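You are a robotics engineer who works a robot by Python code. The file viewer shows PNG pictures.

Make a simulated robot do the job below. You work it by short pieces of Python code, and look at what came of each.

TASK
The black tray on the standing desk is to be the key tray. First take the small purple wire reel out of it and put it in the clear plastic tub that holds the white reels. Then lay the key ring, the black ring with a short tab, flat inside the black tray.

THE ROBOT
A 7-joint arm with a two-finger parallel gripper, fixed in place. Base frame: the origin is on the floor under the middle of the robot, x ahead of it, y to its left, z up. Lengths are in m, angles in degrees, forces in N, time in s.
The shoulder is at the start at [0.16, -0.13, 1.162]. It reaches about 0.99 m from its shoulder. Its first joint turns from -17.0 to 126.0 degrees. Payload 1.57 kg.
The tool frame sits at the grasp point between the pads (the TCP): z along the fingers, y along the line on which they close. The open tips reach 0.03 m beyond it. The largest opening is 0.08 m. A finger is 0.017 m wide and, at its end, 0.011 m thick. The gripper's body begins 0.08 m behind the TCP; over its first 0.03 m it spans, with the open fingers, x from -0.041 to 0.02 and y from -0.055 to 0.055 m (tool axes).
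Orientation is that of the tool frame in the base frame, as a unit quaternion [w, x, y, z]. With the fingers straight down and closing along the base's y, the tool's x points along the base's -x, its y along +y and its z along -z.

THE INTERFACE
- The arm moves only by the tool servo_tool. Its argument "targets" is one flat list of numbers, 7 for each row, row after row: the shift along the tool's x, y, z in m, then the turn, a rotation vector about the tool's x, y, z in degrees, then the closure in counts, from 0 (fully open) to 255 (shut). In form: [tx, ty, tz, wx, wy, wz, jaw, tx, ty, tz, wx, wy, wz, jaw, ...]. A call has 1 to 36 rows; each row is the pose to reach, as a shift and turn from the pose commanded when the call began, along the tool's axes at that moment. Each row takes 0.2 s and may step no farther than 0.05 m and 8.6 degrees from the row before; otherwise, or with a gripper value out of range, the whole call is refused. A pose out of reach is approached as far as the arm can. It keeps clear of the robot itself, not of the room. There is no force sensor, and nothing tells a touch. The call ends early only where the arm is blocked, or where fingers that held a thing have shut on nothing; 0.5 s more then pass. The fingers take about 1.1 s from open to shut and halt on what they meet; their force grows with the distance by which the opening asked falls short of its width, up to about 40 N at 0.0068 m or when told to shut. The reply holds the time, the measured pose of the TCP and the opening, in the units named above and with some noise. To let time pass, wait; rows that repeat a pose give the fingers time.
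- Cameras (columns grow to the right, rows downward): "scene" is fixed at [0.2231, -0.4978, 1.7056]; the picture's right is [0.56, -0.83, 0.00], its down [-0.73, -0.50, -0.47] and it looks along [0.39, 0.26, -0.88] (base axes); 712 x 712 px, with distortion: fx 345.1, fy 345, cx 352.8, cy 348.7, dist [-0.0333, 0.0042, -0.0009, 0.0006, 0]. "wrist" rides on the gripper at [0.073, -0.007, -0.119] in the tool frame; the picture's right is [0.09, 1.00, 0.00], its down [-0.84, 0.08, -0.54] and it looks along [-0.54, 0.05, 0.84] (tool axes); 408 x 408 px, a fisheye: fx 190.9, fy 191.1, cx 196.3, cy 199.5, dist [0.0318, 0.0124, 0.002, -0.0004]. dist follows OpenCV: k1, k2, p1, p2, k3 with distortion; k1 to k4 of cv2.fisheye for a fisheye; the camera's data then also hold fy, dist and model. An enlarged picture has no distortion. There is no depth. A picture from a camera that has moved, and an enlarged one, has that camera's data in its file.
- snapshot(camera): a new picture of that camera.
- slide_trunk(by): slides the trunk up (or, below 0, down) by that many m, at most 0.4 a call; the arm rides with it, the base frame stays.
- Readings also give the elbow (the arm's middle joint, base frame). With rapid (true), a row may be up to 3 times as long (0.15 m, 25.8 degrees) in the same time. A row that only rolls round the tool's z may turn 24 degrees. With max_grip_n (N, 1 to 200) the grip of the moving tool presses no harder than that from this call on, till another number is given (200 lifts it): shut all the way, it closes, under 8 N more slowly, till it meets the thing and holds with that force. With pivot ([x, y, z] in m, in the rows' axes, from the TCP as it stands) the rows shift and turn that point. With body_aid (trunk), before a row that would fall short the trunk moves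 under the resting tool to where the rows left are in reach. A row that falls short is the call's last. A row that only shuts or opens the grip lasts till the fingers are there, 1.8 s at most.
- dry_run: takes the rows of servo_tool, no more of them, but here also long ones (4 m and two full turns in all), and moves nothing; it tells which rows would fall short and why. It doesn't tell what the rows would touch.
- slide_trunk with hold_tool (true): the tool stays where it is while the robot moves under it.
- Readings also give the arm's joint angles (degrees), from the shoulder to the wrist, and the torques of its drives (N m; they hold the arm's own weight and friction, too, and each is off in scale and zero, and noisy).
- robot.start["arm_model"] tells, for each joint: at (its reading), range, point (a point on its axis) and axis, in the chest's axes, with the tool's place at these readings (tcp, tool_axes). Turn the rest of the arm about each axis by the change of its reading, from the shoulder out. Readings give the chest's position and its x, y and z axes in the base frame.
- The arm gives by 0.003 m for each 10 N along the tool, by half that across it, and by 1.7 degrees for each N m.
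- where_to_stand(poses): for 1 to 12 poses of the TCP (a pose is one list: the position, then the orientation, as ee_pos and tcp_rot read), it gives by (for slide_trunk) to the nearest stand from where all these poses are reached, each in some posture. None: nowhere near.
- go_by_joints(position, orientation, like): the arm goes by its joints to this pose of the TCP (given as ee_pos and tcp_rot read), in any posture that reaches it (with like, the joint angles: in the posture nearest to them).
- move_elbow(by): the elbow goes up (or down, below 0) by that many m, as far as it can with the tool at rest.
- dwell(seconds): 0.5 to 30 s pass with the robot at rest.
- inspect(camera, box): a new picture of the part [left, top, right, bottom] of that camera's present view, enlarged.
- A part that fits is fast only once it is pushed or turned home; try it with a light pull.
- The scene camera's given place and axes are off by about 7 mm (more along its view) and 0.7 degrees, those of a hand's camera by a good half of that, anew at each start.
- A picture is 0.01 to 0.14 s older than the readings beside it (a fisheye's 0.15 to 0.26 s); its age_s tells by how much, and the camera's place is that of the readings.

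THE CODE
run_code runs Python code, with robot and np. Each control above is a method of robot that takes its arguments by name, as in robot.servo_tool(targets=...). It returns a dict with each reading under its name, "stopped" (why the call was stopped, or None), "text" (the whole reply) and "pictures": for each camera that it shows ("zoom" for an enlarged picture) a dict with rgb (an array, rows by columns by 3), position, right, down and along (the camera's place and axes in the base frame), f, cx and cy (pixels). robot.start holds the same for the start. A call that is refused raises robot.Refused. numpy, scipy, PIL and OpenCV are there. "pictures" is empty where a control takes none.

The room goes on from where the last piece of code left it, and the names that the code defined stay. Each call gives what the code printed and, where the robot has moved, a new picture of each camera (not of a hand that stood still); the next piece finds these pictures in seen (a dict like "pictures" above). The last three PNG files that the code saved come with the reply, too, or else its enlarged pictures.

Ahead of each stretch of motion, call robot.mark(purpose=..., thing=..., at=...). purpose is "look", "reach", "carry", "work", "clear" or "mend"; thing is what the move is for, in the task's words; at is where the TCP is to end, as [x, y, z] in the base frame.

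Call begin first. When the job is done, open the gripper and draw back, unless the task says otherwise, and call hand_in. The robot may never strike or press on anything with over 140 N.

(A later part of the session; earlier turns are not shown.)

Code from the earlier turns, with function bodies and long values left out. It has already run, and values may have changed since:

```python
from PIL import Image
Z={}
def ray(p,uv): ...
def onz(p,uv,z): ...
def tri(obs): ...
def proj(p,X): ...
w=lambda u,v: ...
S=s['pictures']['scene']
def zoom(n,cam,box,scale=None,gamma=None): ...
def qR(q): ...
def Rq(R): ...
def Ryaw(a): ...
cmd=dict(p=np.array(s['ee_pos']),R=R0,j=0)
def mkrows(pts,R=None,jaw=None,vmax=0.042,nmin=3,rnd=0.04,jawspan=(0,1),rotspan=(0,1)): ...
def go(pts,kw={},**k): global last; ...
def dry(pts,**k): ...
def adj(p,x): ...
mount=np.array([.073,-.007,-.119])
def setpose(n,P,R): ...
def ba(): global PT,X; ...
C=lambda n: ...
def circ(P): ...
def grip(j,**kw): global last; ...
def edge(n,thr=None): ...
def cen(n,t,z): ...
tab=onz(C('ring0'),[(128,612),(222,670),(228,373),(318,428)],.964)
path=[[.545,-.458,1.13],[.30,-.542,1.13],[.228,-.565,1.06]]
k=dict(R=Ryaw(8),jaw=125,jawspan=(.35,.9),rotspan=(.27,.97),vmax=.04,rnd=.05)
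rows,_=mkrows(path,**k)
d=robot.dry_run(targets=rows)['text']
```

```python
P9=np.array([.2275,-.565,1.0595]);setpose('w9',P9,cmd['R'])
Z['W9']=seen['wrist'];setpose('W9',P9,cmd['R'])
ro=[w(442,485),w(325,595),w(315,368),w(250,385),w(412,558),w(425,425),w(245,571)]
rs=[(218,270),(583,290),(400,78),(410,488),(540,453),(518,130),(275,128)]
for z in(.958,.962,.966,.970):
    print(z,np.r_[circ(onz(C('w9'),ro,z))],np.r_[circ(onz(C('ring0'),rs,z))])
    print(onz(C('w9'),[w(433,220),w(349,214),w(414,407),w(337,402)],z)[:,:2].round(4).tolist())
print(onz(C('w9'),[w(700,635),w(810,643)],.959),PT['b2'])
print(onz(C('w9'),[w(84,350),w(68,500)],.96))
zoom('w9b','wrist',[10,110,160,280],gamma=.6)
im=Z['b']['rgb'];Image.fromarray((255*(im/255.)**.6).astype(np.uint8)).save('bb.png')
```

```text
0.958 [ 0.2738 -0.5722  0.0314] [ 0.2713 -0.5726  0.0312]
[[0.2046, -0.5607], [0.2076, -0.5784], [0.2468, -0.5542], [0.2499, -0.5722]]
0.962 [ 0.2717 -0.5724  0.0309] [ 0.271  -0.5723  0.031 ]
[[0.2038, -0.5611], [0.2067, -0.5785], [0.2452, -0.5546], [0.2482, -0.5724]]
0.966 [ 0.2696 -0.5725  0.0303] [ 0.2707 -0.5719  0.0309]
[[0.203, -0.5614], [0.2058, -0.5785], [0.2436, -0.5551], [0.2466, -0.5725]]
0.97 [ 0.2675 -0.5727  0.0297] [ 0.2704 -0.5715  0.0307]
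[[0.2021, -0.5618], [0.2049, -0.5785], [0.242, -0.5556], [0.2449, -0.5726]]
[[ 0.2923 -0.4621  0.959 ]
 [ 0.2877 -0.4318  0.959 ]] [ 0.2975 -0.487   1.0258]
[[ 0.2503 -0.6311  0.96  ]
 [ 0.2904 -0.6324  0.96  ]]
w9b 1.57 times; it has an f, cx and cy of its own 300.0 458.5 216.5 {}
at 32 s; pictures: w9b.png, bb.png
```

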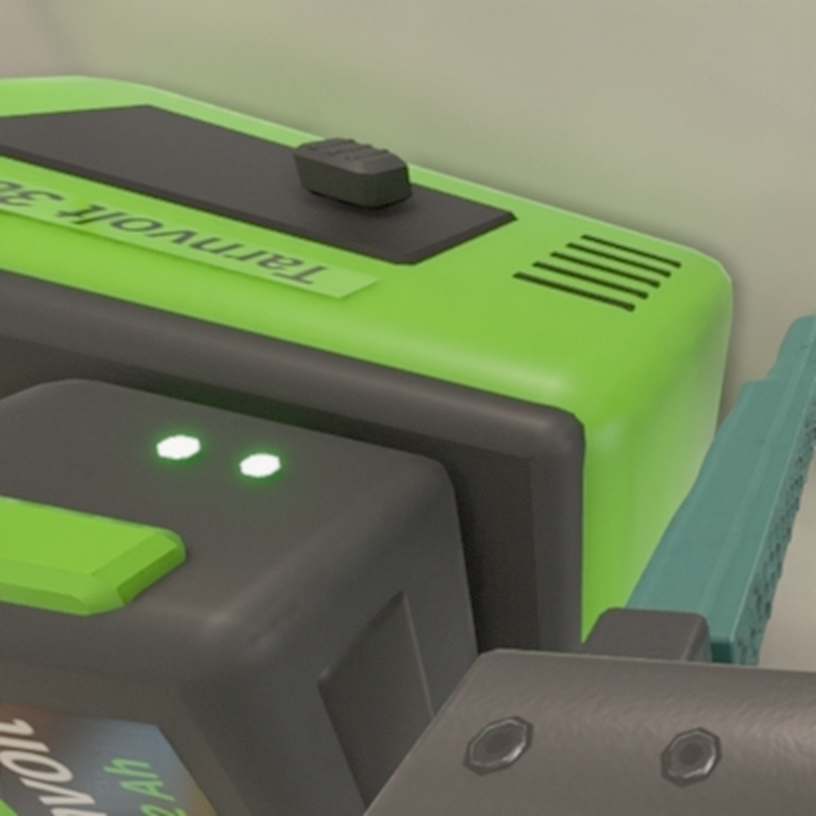

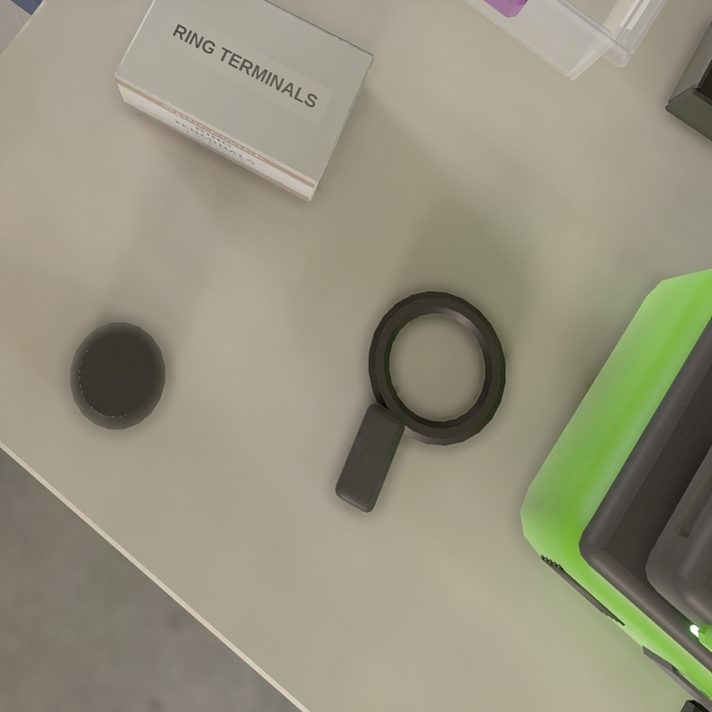

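```python
a=tri([(C('w9b'),w(580,425)),(C('b'),(582,550))]);b=tri([(C('w9b'),w(448,465)),(C('b'),(647,575))]);print(a,b)
Z['S']=S
print(tri([(C('w9b'),w(160,725)),(C('S'),(466,566))]))
if a[0][1]<-.632:
    robot.mark(purpose='reach',thing='key ring',at=[.228,-.566,.9895])
    go([[.228,-.566,.9895]],vmax=.018)
    if last['stopped'] is None: grip(255,max_grip_n=15)
    zoom('w10','wrist',[130,110,270,250],gamma=.7)
```

```text
(array([ 0.243 , -0.6353,  1.0667]), [np.float64(0.0005001028085453243), np.float64(0.0005001028085452676)]) (array([ 0.2492, -0.6552,  1.0796]), [np.float64(0.0005090027387979883), np.float64(0.0005090027387980019)])
(array([ 0.2659, -0.666 ,  1.1267]), [np.float64(0.001595410038982589), np.float64(0.0015954100389825427)])
7 rows; t: 33.9
ee_pos: [0.2285, -0.5667, 0.9886]
tcp_rot: [0.002, -0.068, 0.998, -0.001]
width: 0.0407
joint angles: [83.6, 27.9, 2.7, 120.9, -2.1, 31.1, -87.2]
joint torques: [0.28, -16.91, 0.81, -4.58, -0.13, 0.06, 0.02]
elbow: [0.1882, -0.3513, 1.499]
joints allow a turn about the tool's z of: [320.0, -120.0]
trunk travel left (down, up): [-0.737, 0.053]
chest position: [0.16, -0.0003, 1.1606]
chest axes: [[1.0, 0.0, -0.0002], [0.0, 1.0, 0.0004], [0.0002, -0.0004, 1.0]] 
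stopped None cmd [ 0.228  -0.566   0.9895]
t: 36.2
ee_pos: [0.2274, -0.5676, 0.9882]
tcp_rot: [0.001, -0.068, 0.998, 0.0]
width: 0.0172
joint angles: [83.5, 27.9, 2.7, 120.9, -2.2, 31.3, -87.0]
joint torques: [-0.04, -17.08, 0.93, -5.29, -0.14, 0.23, 0.04]
elbow: [0.1882, -0.3513, 1.499]
joints allow a turn about the tool's z of: [320.0, -120.0]
trunk travel left (down, up): [-0.737, 0.053]
chest position: [0.16, -0.0002, 1.1606]
chest axes: [[1.0, 0.0, -0.0002], [0.0, 1.0, 0.0004], [0.0002, -0.0004, 1.0]] None
w10 2.60 times; it has an f, cx and cy of its own 497.0 192.1 264.5 {}
at 36 s; pictures: scene, wrist, w10.png
```

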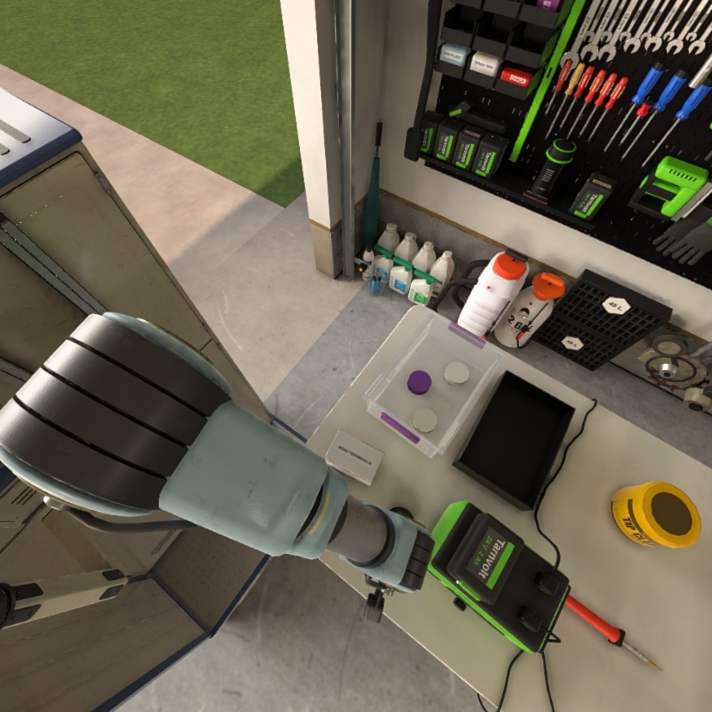

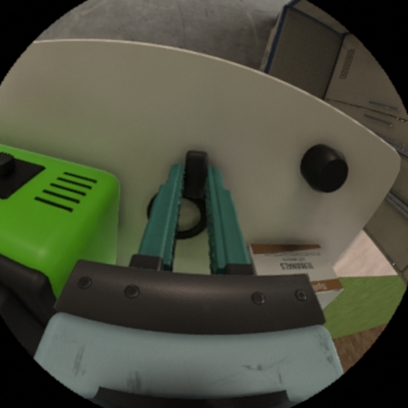

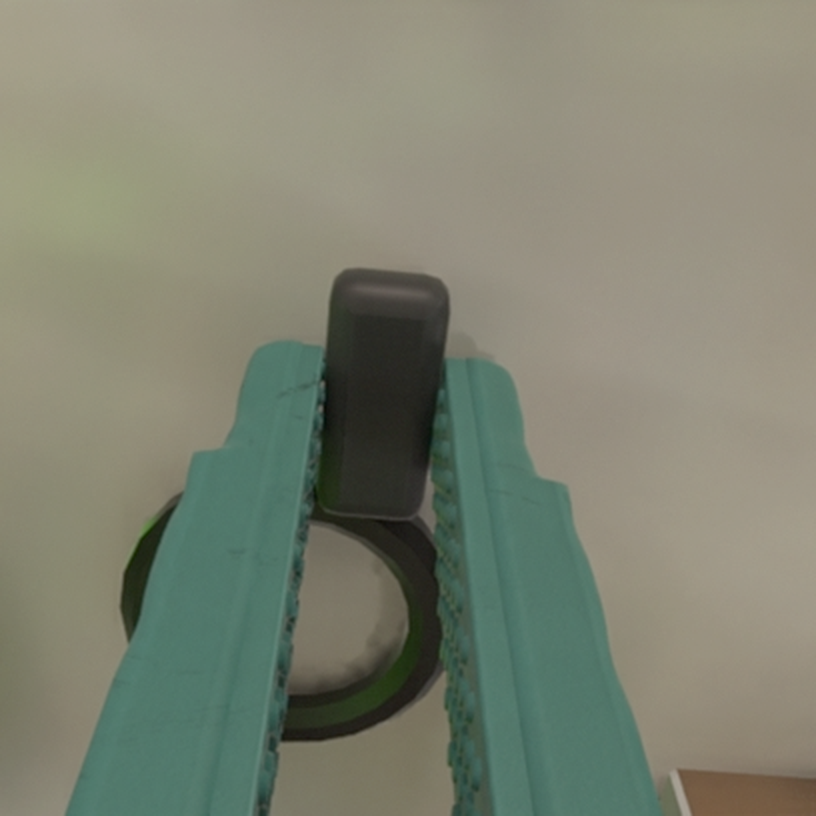

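```python
robot.mark(purpose='carry',thing='key ring',at=[.522,-.679,.993])
go([[.228,-.566,1.04]],vmax=.018)
zoom('w11','wrist',[130,110,270,250],gamma=.7)
```

```text
5 rows; t: 38.5
ee_pos: [0.2282, -0.5667, 1.0383]
tcp_rot: [0.0, -0.068, 0.998, 0.0]
width: 0.0172
joint angles: [83.6, 22.3, 3.0, 119.4, -2.0, 38.3, -87.1]
joint torques: [0.4, -16.28, 1.63, -6.04, -0.06, 0.2, -0.05]
elbow: [0.1854, -0.3183, 1.5227]
joints allow a turn about the tool's z of: [320.0, -110.0]
trunk travel left (down, up): [-0.737, 0.053]
chest position: [0.16, -0.0003, 1.1606]
chest axes: [[1.0, 0.0, -0.0003], [0.0, 1.0, 0.0004], [0.0003, -0.0004, 1.0]] 
stopped None cmd [ 0.228 -0.566  1.04 ]
w11 2.60 times; it has an f, cx and cy of its own 497.0 192.1 264.5 {}
at 38 s; pictures: scene, wrist, w11.png
```

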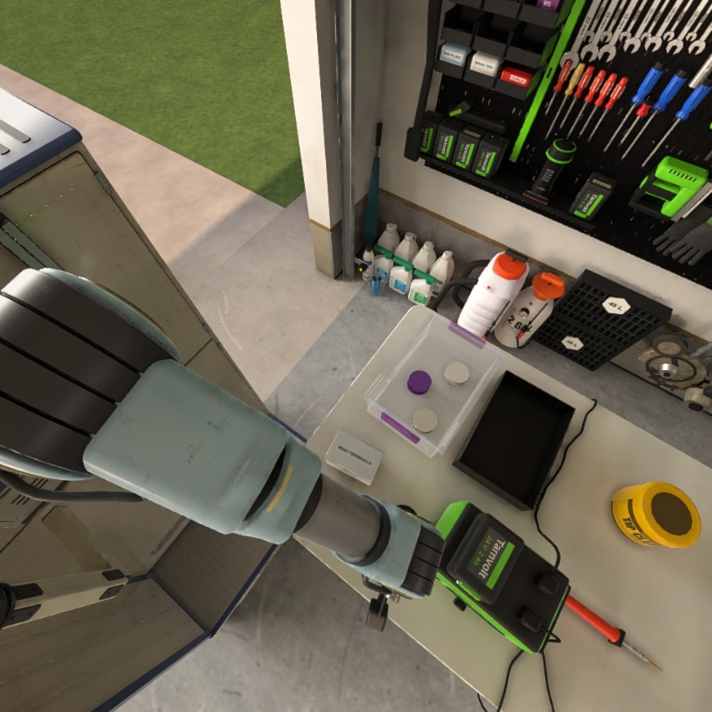

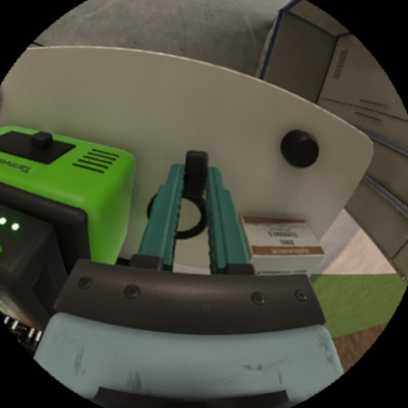

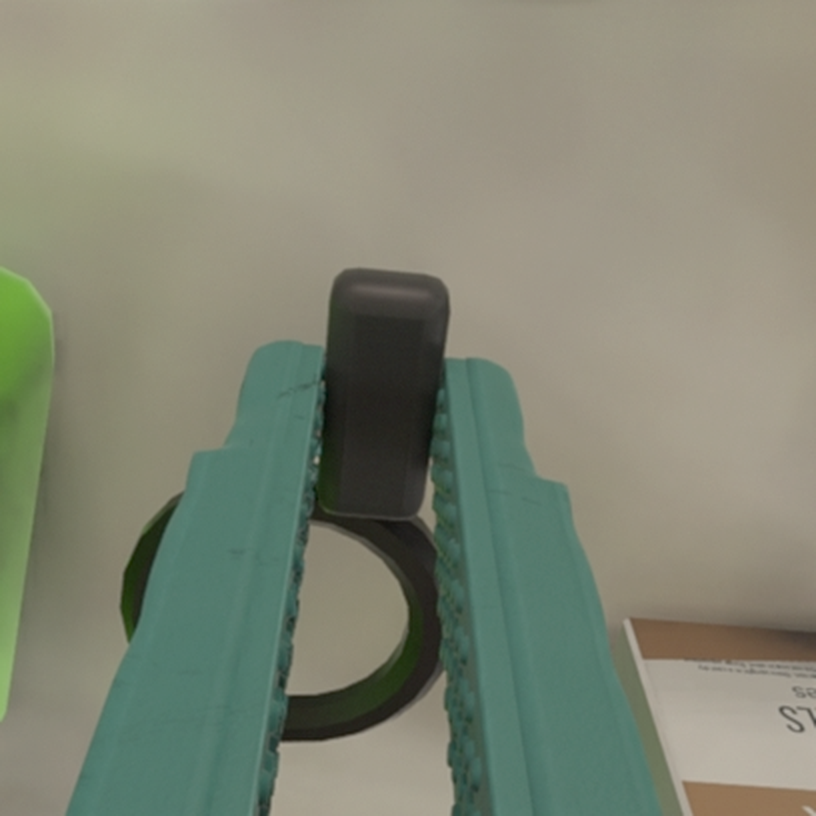

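```python
path=[[.235,-.566,1.125],[.41,-.585,1.125],[.524,-.679,1.115],[.524,-.679,.9925]]
rows,_=mkrows(path,vmax=.032,rnd=.05);d=robot.dry_run(targets=rows)['text'];print(d)
if 'every row' in d:
    robot.mark(purpose='carry',thing='key ring',at=path[-1])
    go(path,vmax=.032,rnd=.05)
    zoom('w12','wrist',[130,110,270,250],gamma=.6)
    zoom('s12','scene',[465,395,555,485],gamma=.6)
```

```text
every row is in reach
18 rows; t: 42.8
ee_pos: [0.524, -0.6798, 0.9927]
tcp_rot: [0.0, -0.067, 0.998, -0.003]
width: 0.0172
joint angles: [60.8, 51.6, 7.9, 72.3, -7.7, 56.2, -59.5]
joint torques: [0.01, -24.37, 1.72, -7.24, -0.12, 0.11, -0.01]
elbow: [0.3291, -0.4236, 1.3812]
joints allow a turn about the tool's z of: [270.0, -140.0]
trunk travel left (down, up): [-0.737, 0.053]
chest position: [0.1602, -0.0004, 1.1607]
chest axes: [[1.0, 0.0, -0.0004], [0.0, 1.0, 0.0005], [0.0004, -0.0005, 1.0]] 
stopped None cmd [ 0.524  -0.679   0.9925]
w12 2.60 times; it has an f, cx and cy of its own 497.0 192.1 264.5 {}
s12 7.68 times; it has an f, cx and cy of its own 2648.8 -864.4 -355.1 {}
at 43 s; pictures: scene, wrist, w12.png, s12.png
```

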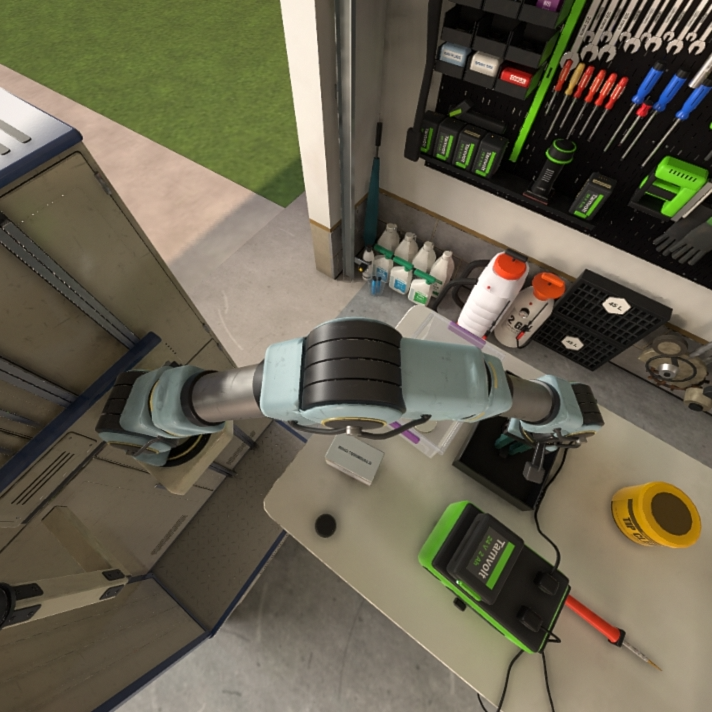

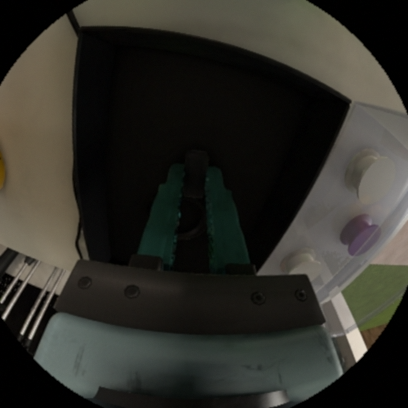

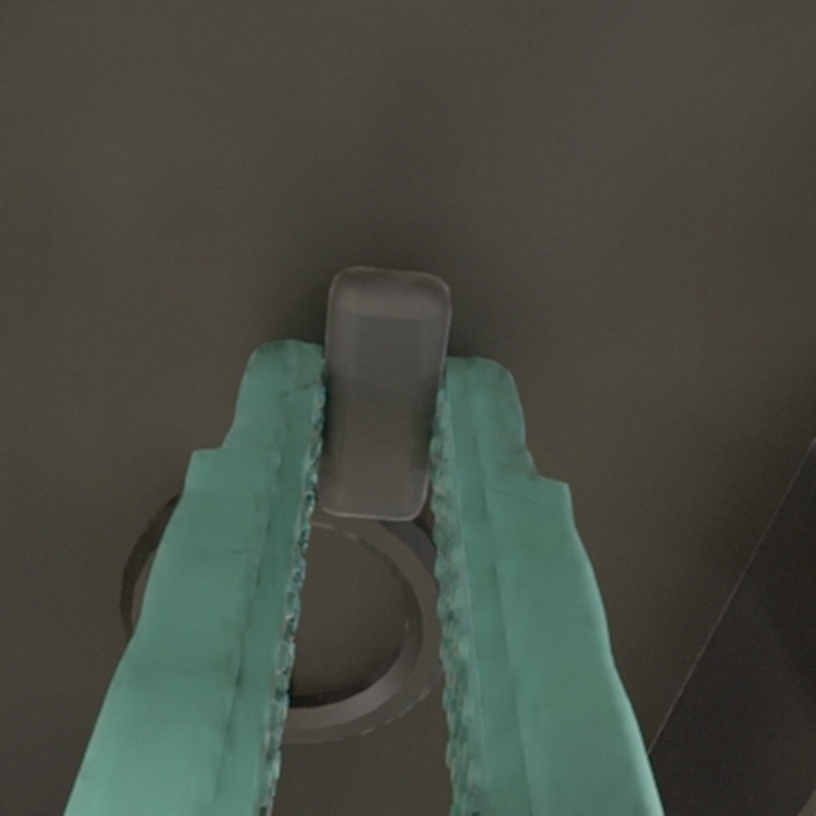

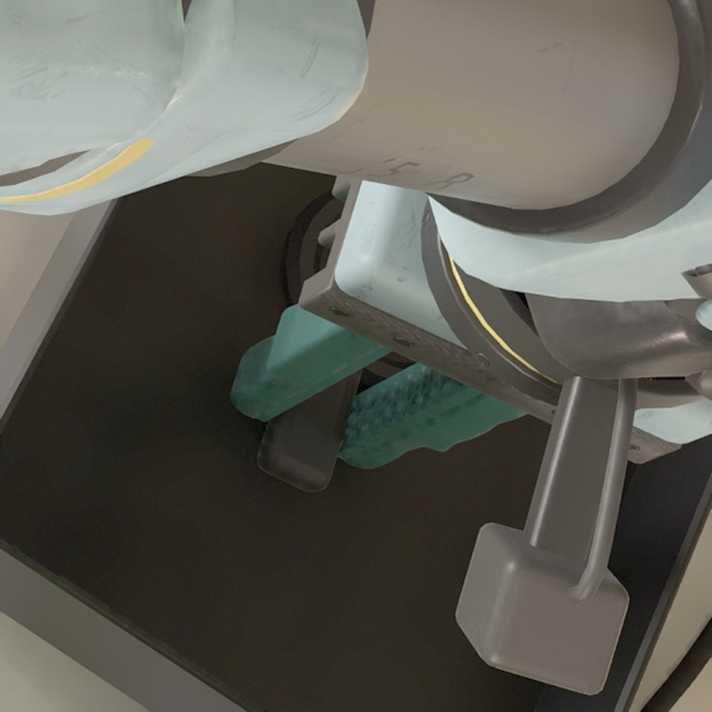

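```python
robot.mark(purpose='clear',thing='key ring',at=[.51,-.62,1.21])
grip(155)
go([[.524,-.679,1.10],[.51,-.62,1.21]],jaw=0,jawspan=(.15,.8),vmax=.04)
zoom('s13','scene',[465,390,560,485],gamma=.5)
zoom('s14','scene',[350,290,600,540])
zoom('w13','wrist',[110,80,230,200],gamma=.5)
```

```text
t: 43.4
ee_pos: [0.5239, -0.6794, 0.9927]
tcp_rot: [-0.001, -0.067, 0.998, -0.003]
width: 0.0312
joint angles: [60.8, 51.6, 7.9, 72.3, -7.7, 56.3, -59.5]
joint torques: [0.53, -24.78, 2.0, -7.53, -0.09, 0.08, 0.0]
elbow: [0.3297, -0.4223, 1.3824]
joints allow a turn about the tool's z of: [270.0, -140.0]
trunk travel left (down, up): [-0.737, 0.053]
chest position: [0.1602, -0.0004, 1.1607]
chest axes: [[1.0, 0.0, -0.0005], [0.0, 1.0, 0.0005], [0.0005, -0.0005, 1.0]] None
9 rows; t: 45.6
ee_pos: [0.5093, -0.6207, 1.2102]
tcp_rot: [0.0, -0.067, 0.998, -0.004]
width: 0.08
joint angles: [60.2, 31.9, 9.5, 72.5, -5.5, 75.6, -58.6]
joint torques: [0.65, -19.69, 2.11, -8.55, -0.1, 0.2, -0.04]
elbow: [0.2867, -0.3419, 1.4828]
joints allow a turn about the tool's z of: [260.0, -140.0]
trunk travel left (down, up): [-0.737, 0.053]
chest position: [0.1602, -0.0003, 1.1607]
chest axes: [[1.0, 0.0, -0.0004], [0.0, 1.0, 0.0004], [0.0004, -0.0004, 1.0]] 
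stopped None cmd [ 0.51 -0.62  1.21]
s13 7.27 times; it has an f, cx and cy of its own 2508.7 -818.7 -299.6 {}
s14 2.78 times; it has an f, cx and cy of its own 957.9 7.9 165.5 {}
w13 2.79 times; it has an f, cx and cy of its own 533.5 296.8 406.5 {}
at 46 s; pictures: scene, wrist, s13.png, s14.png, w13.png
```

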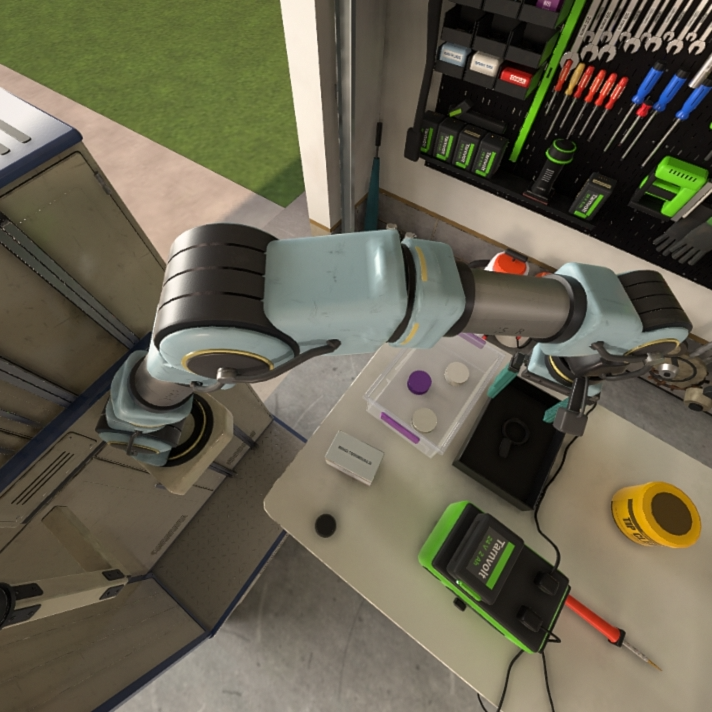

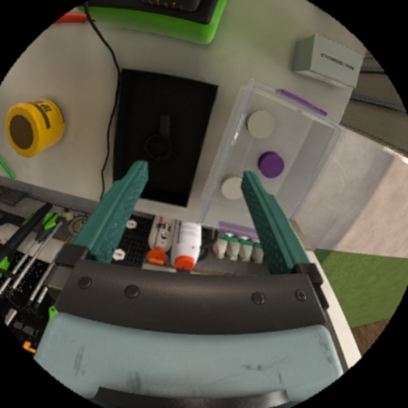

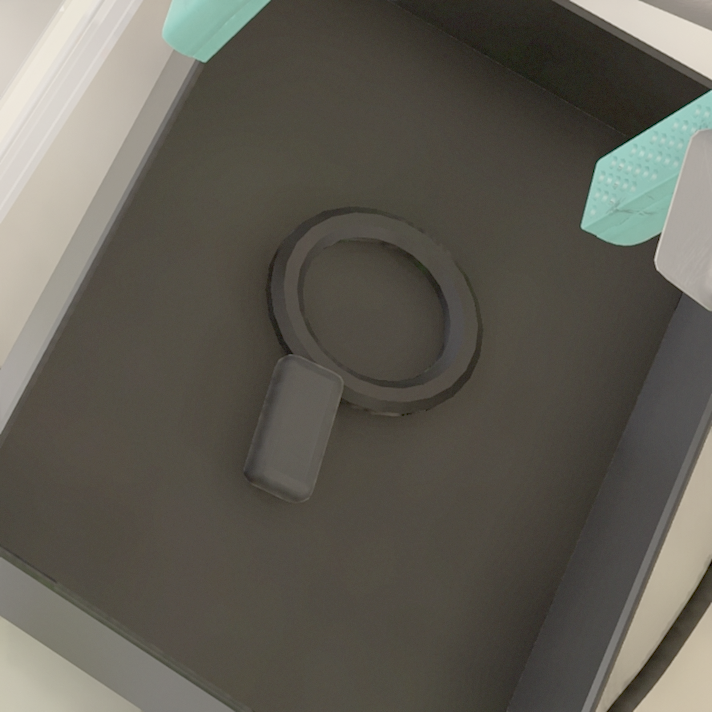

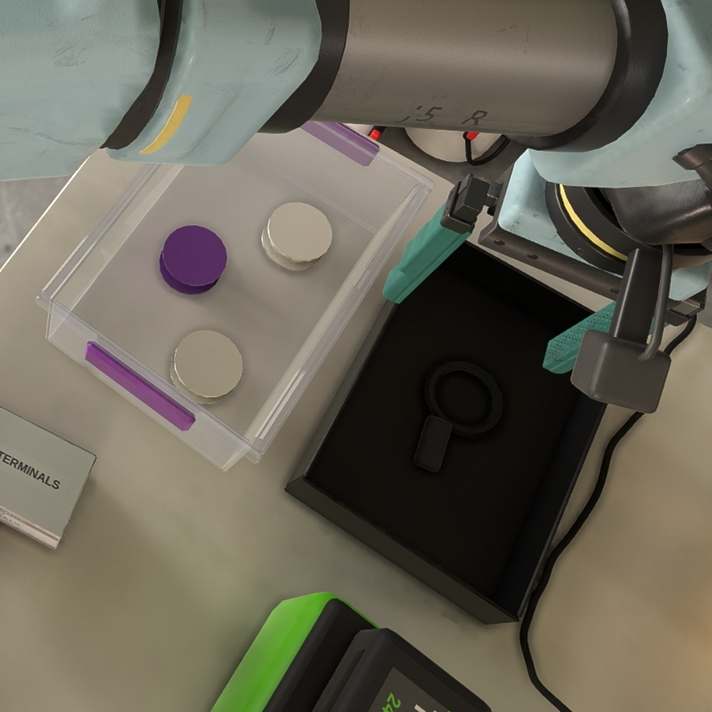

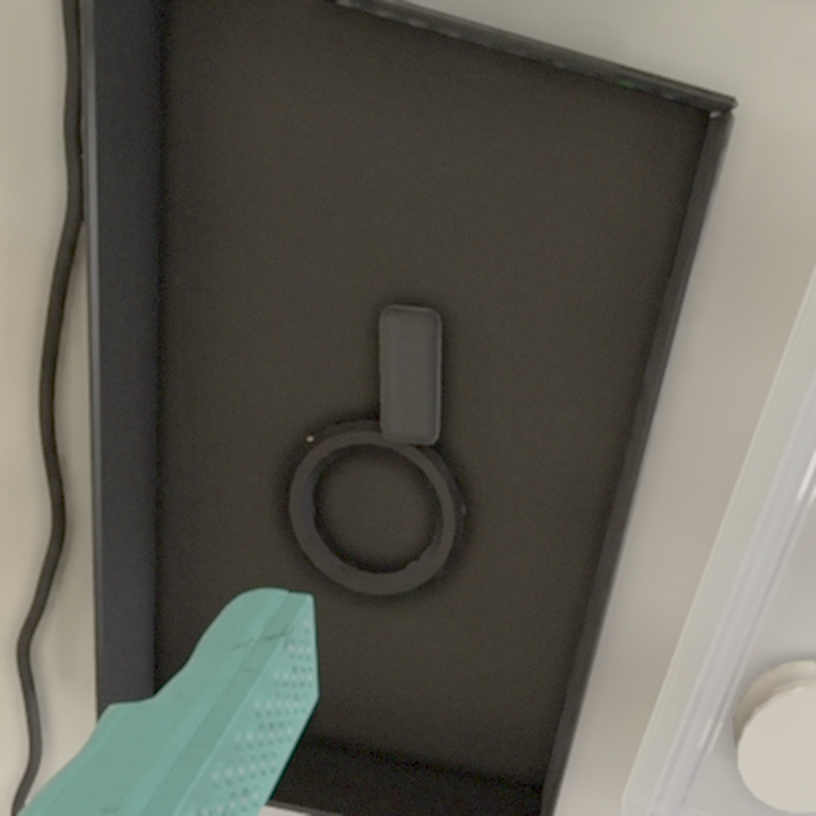

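Request:
hand_in()

```text
Handed in.
```

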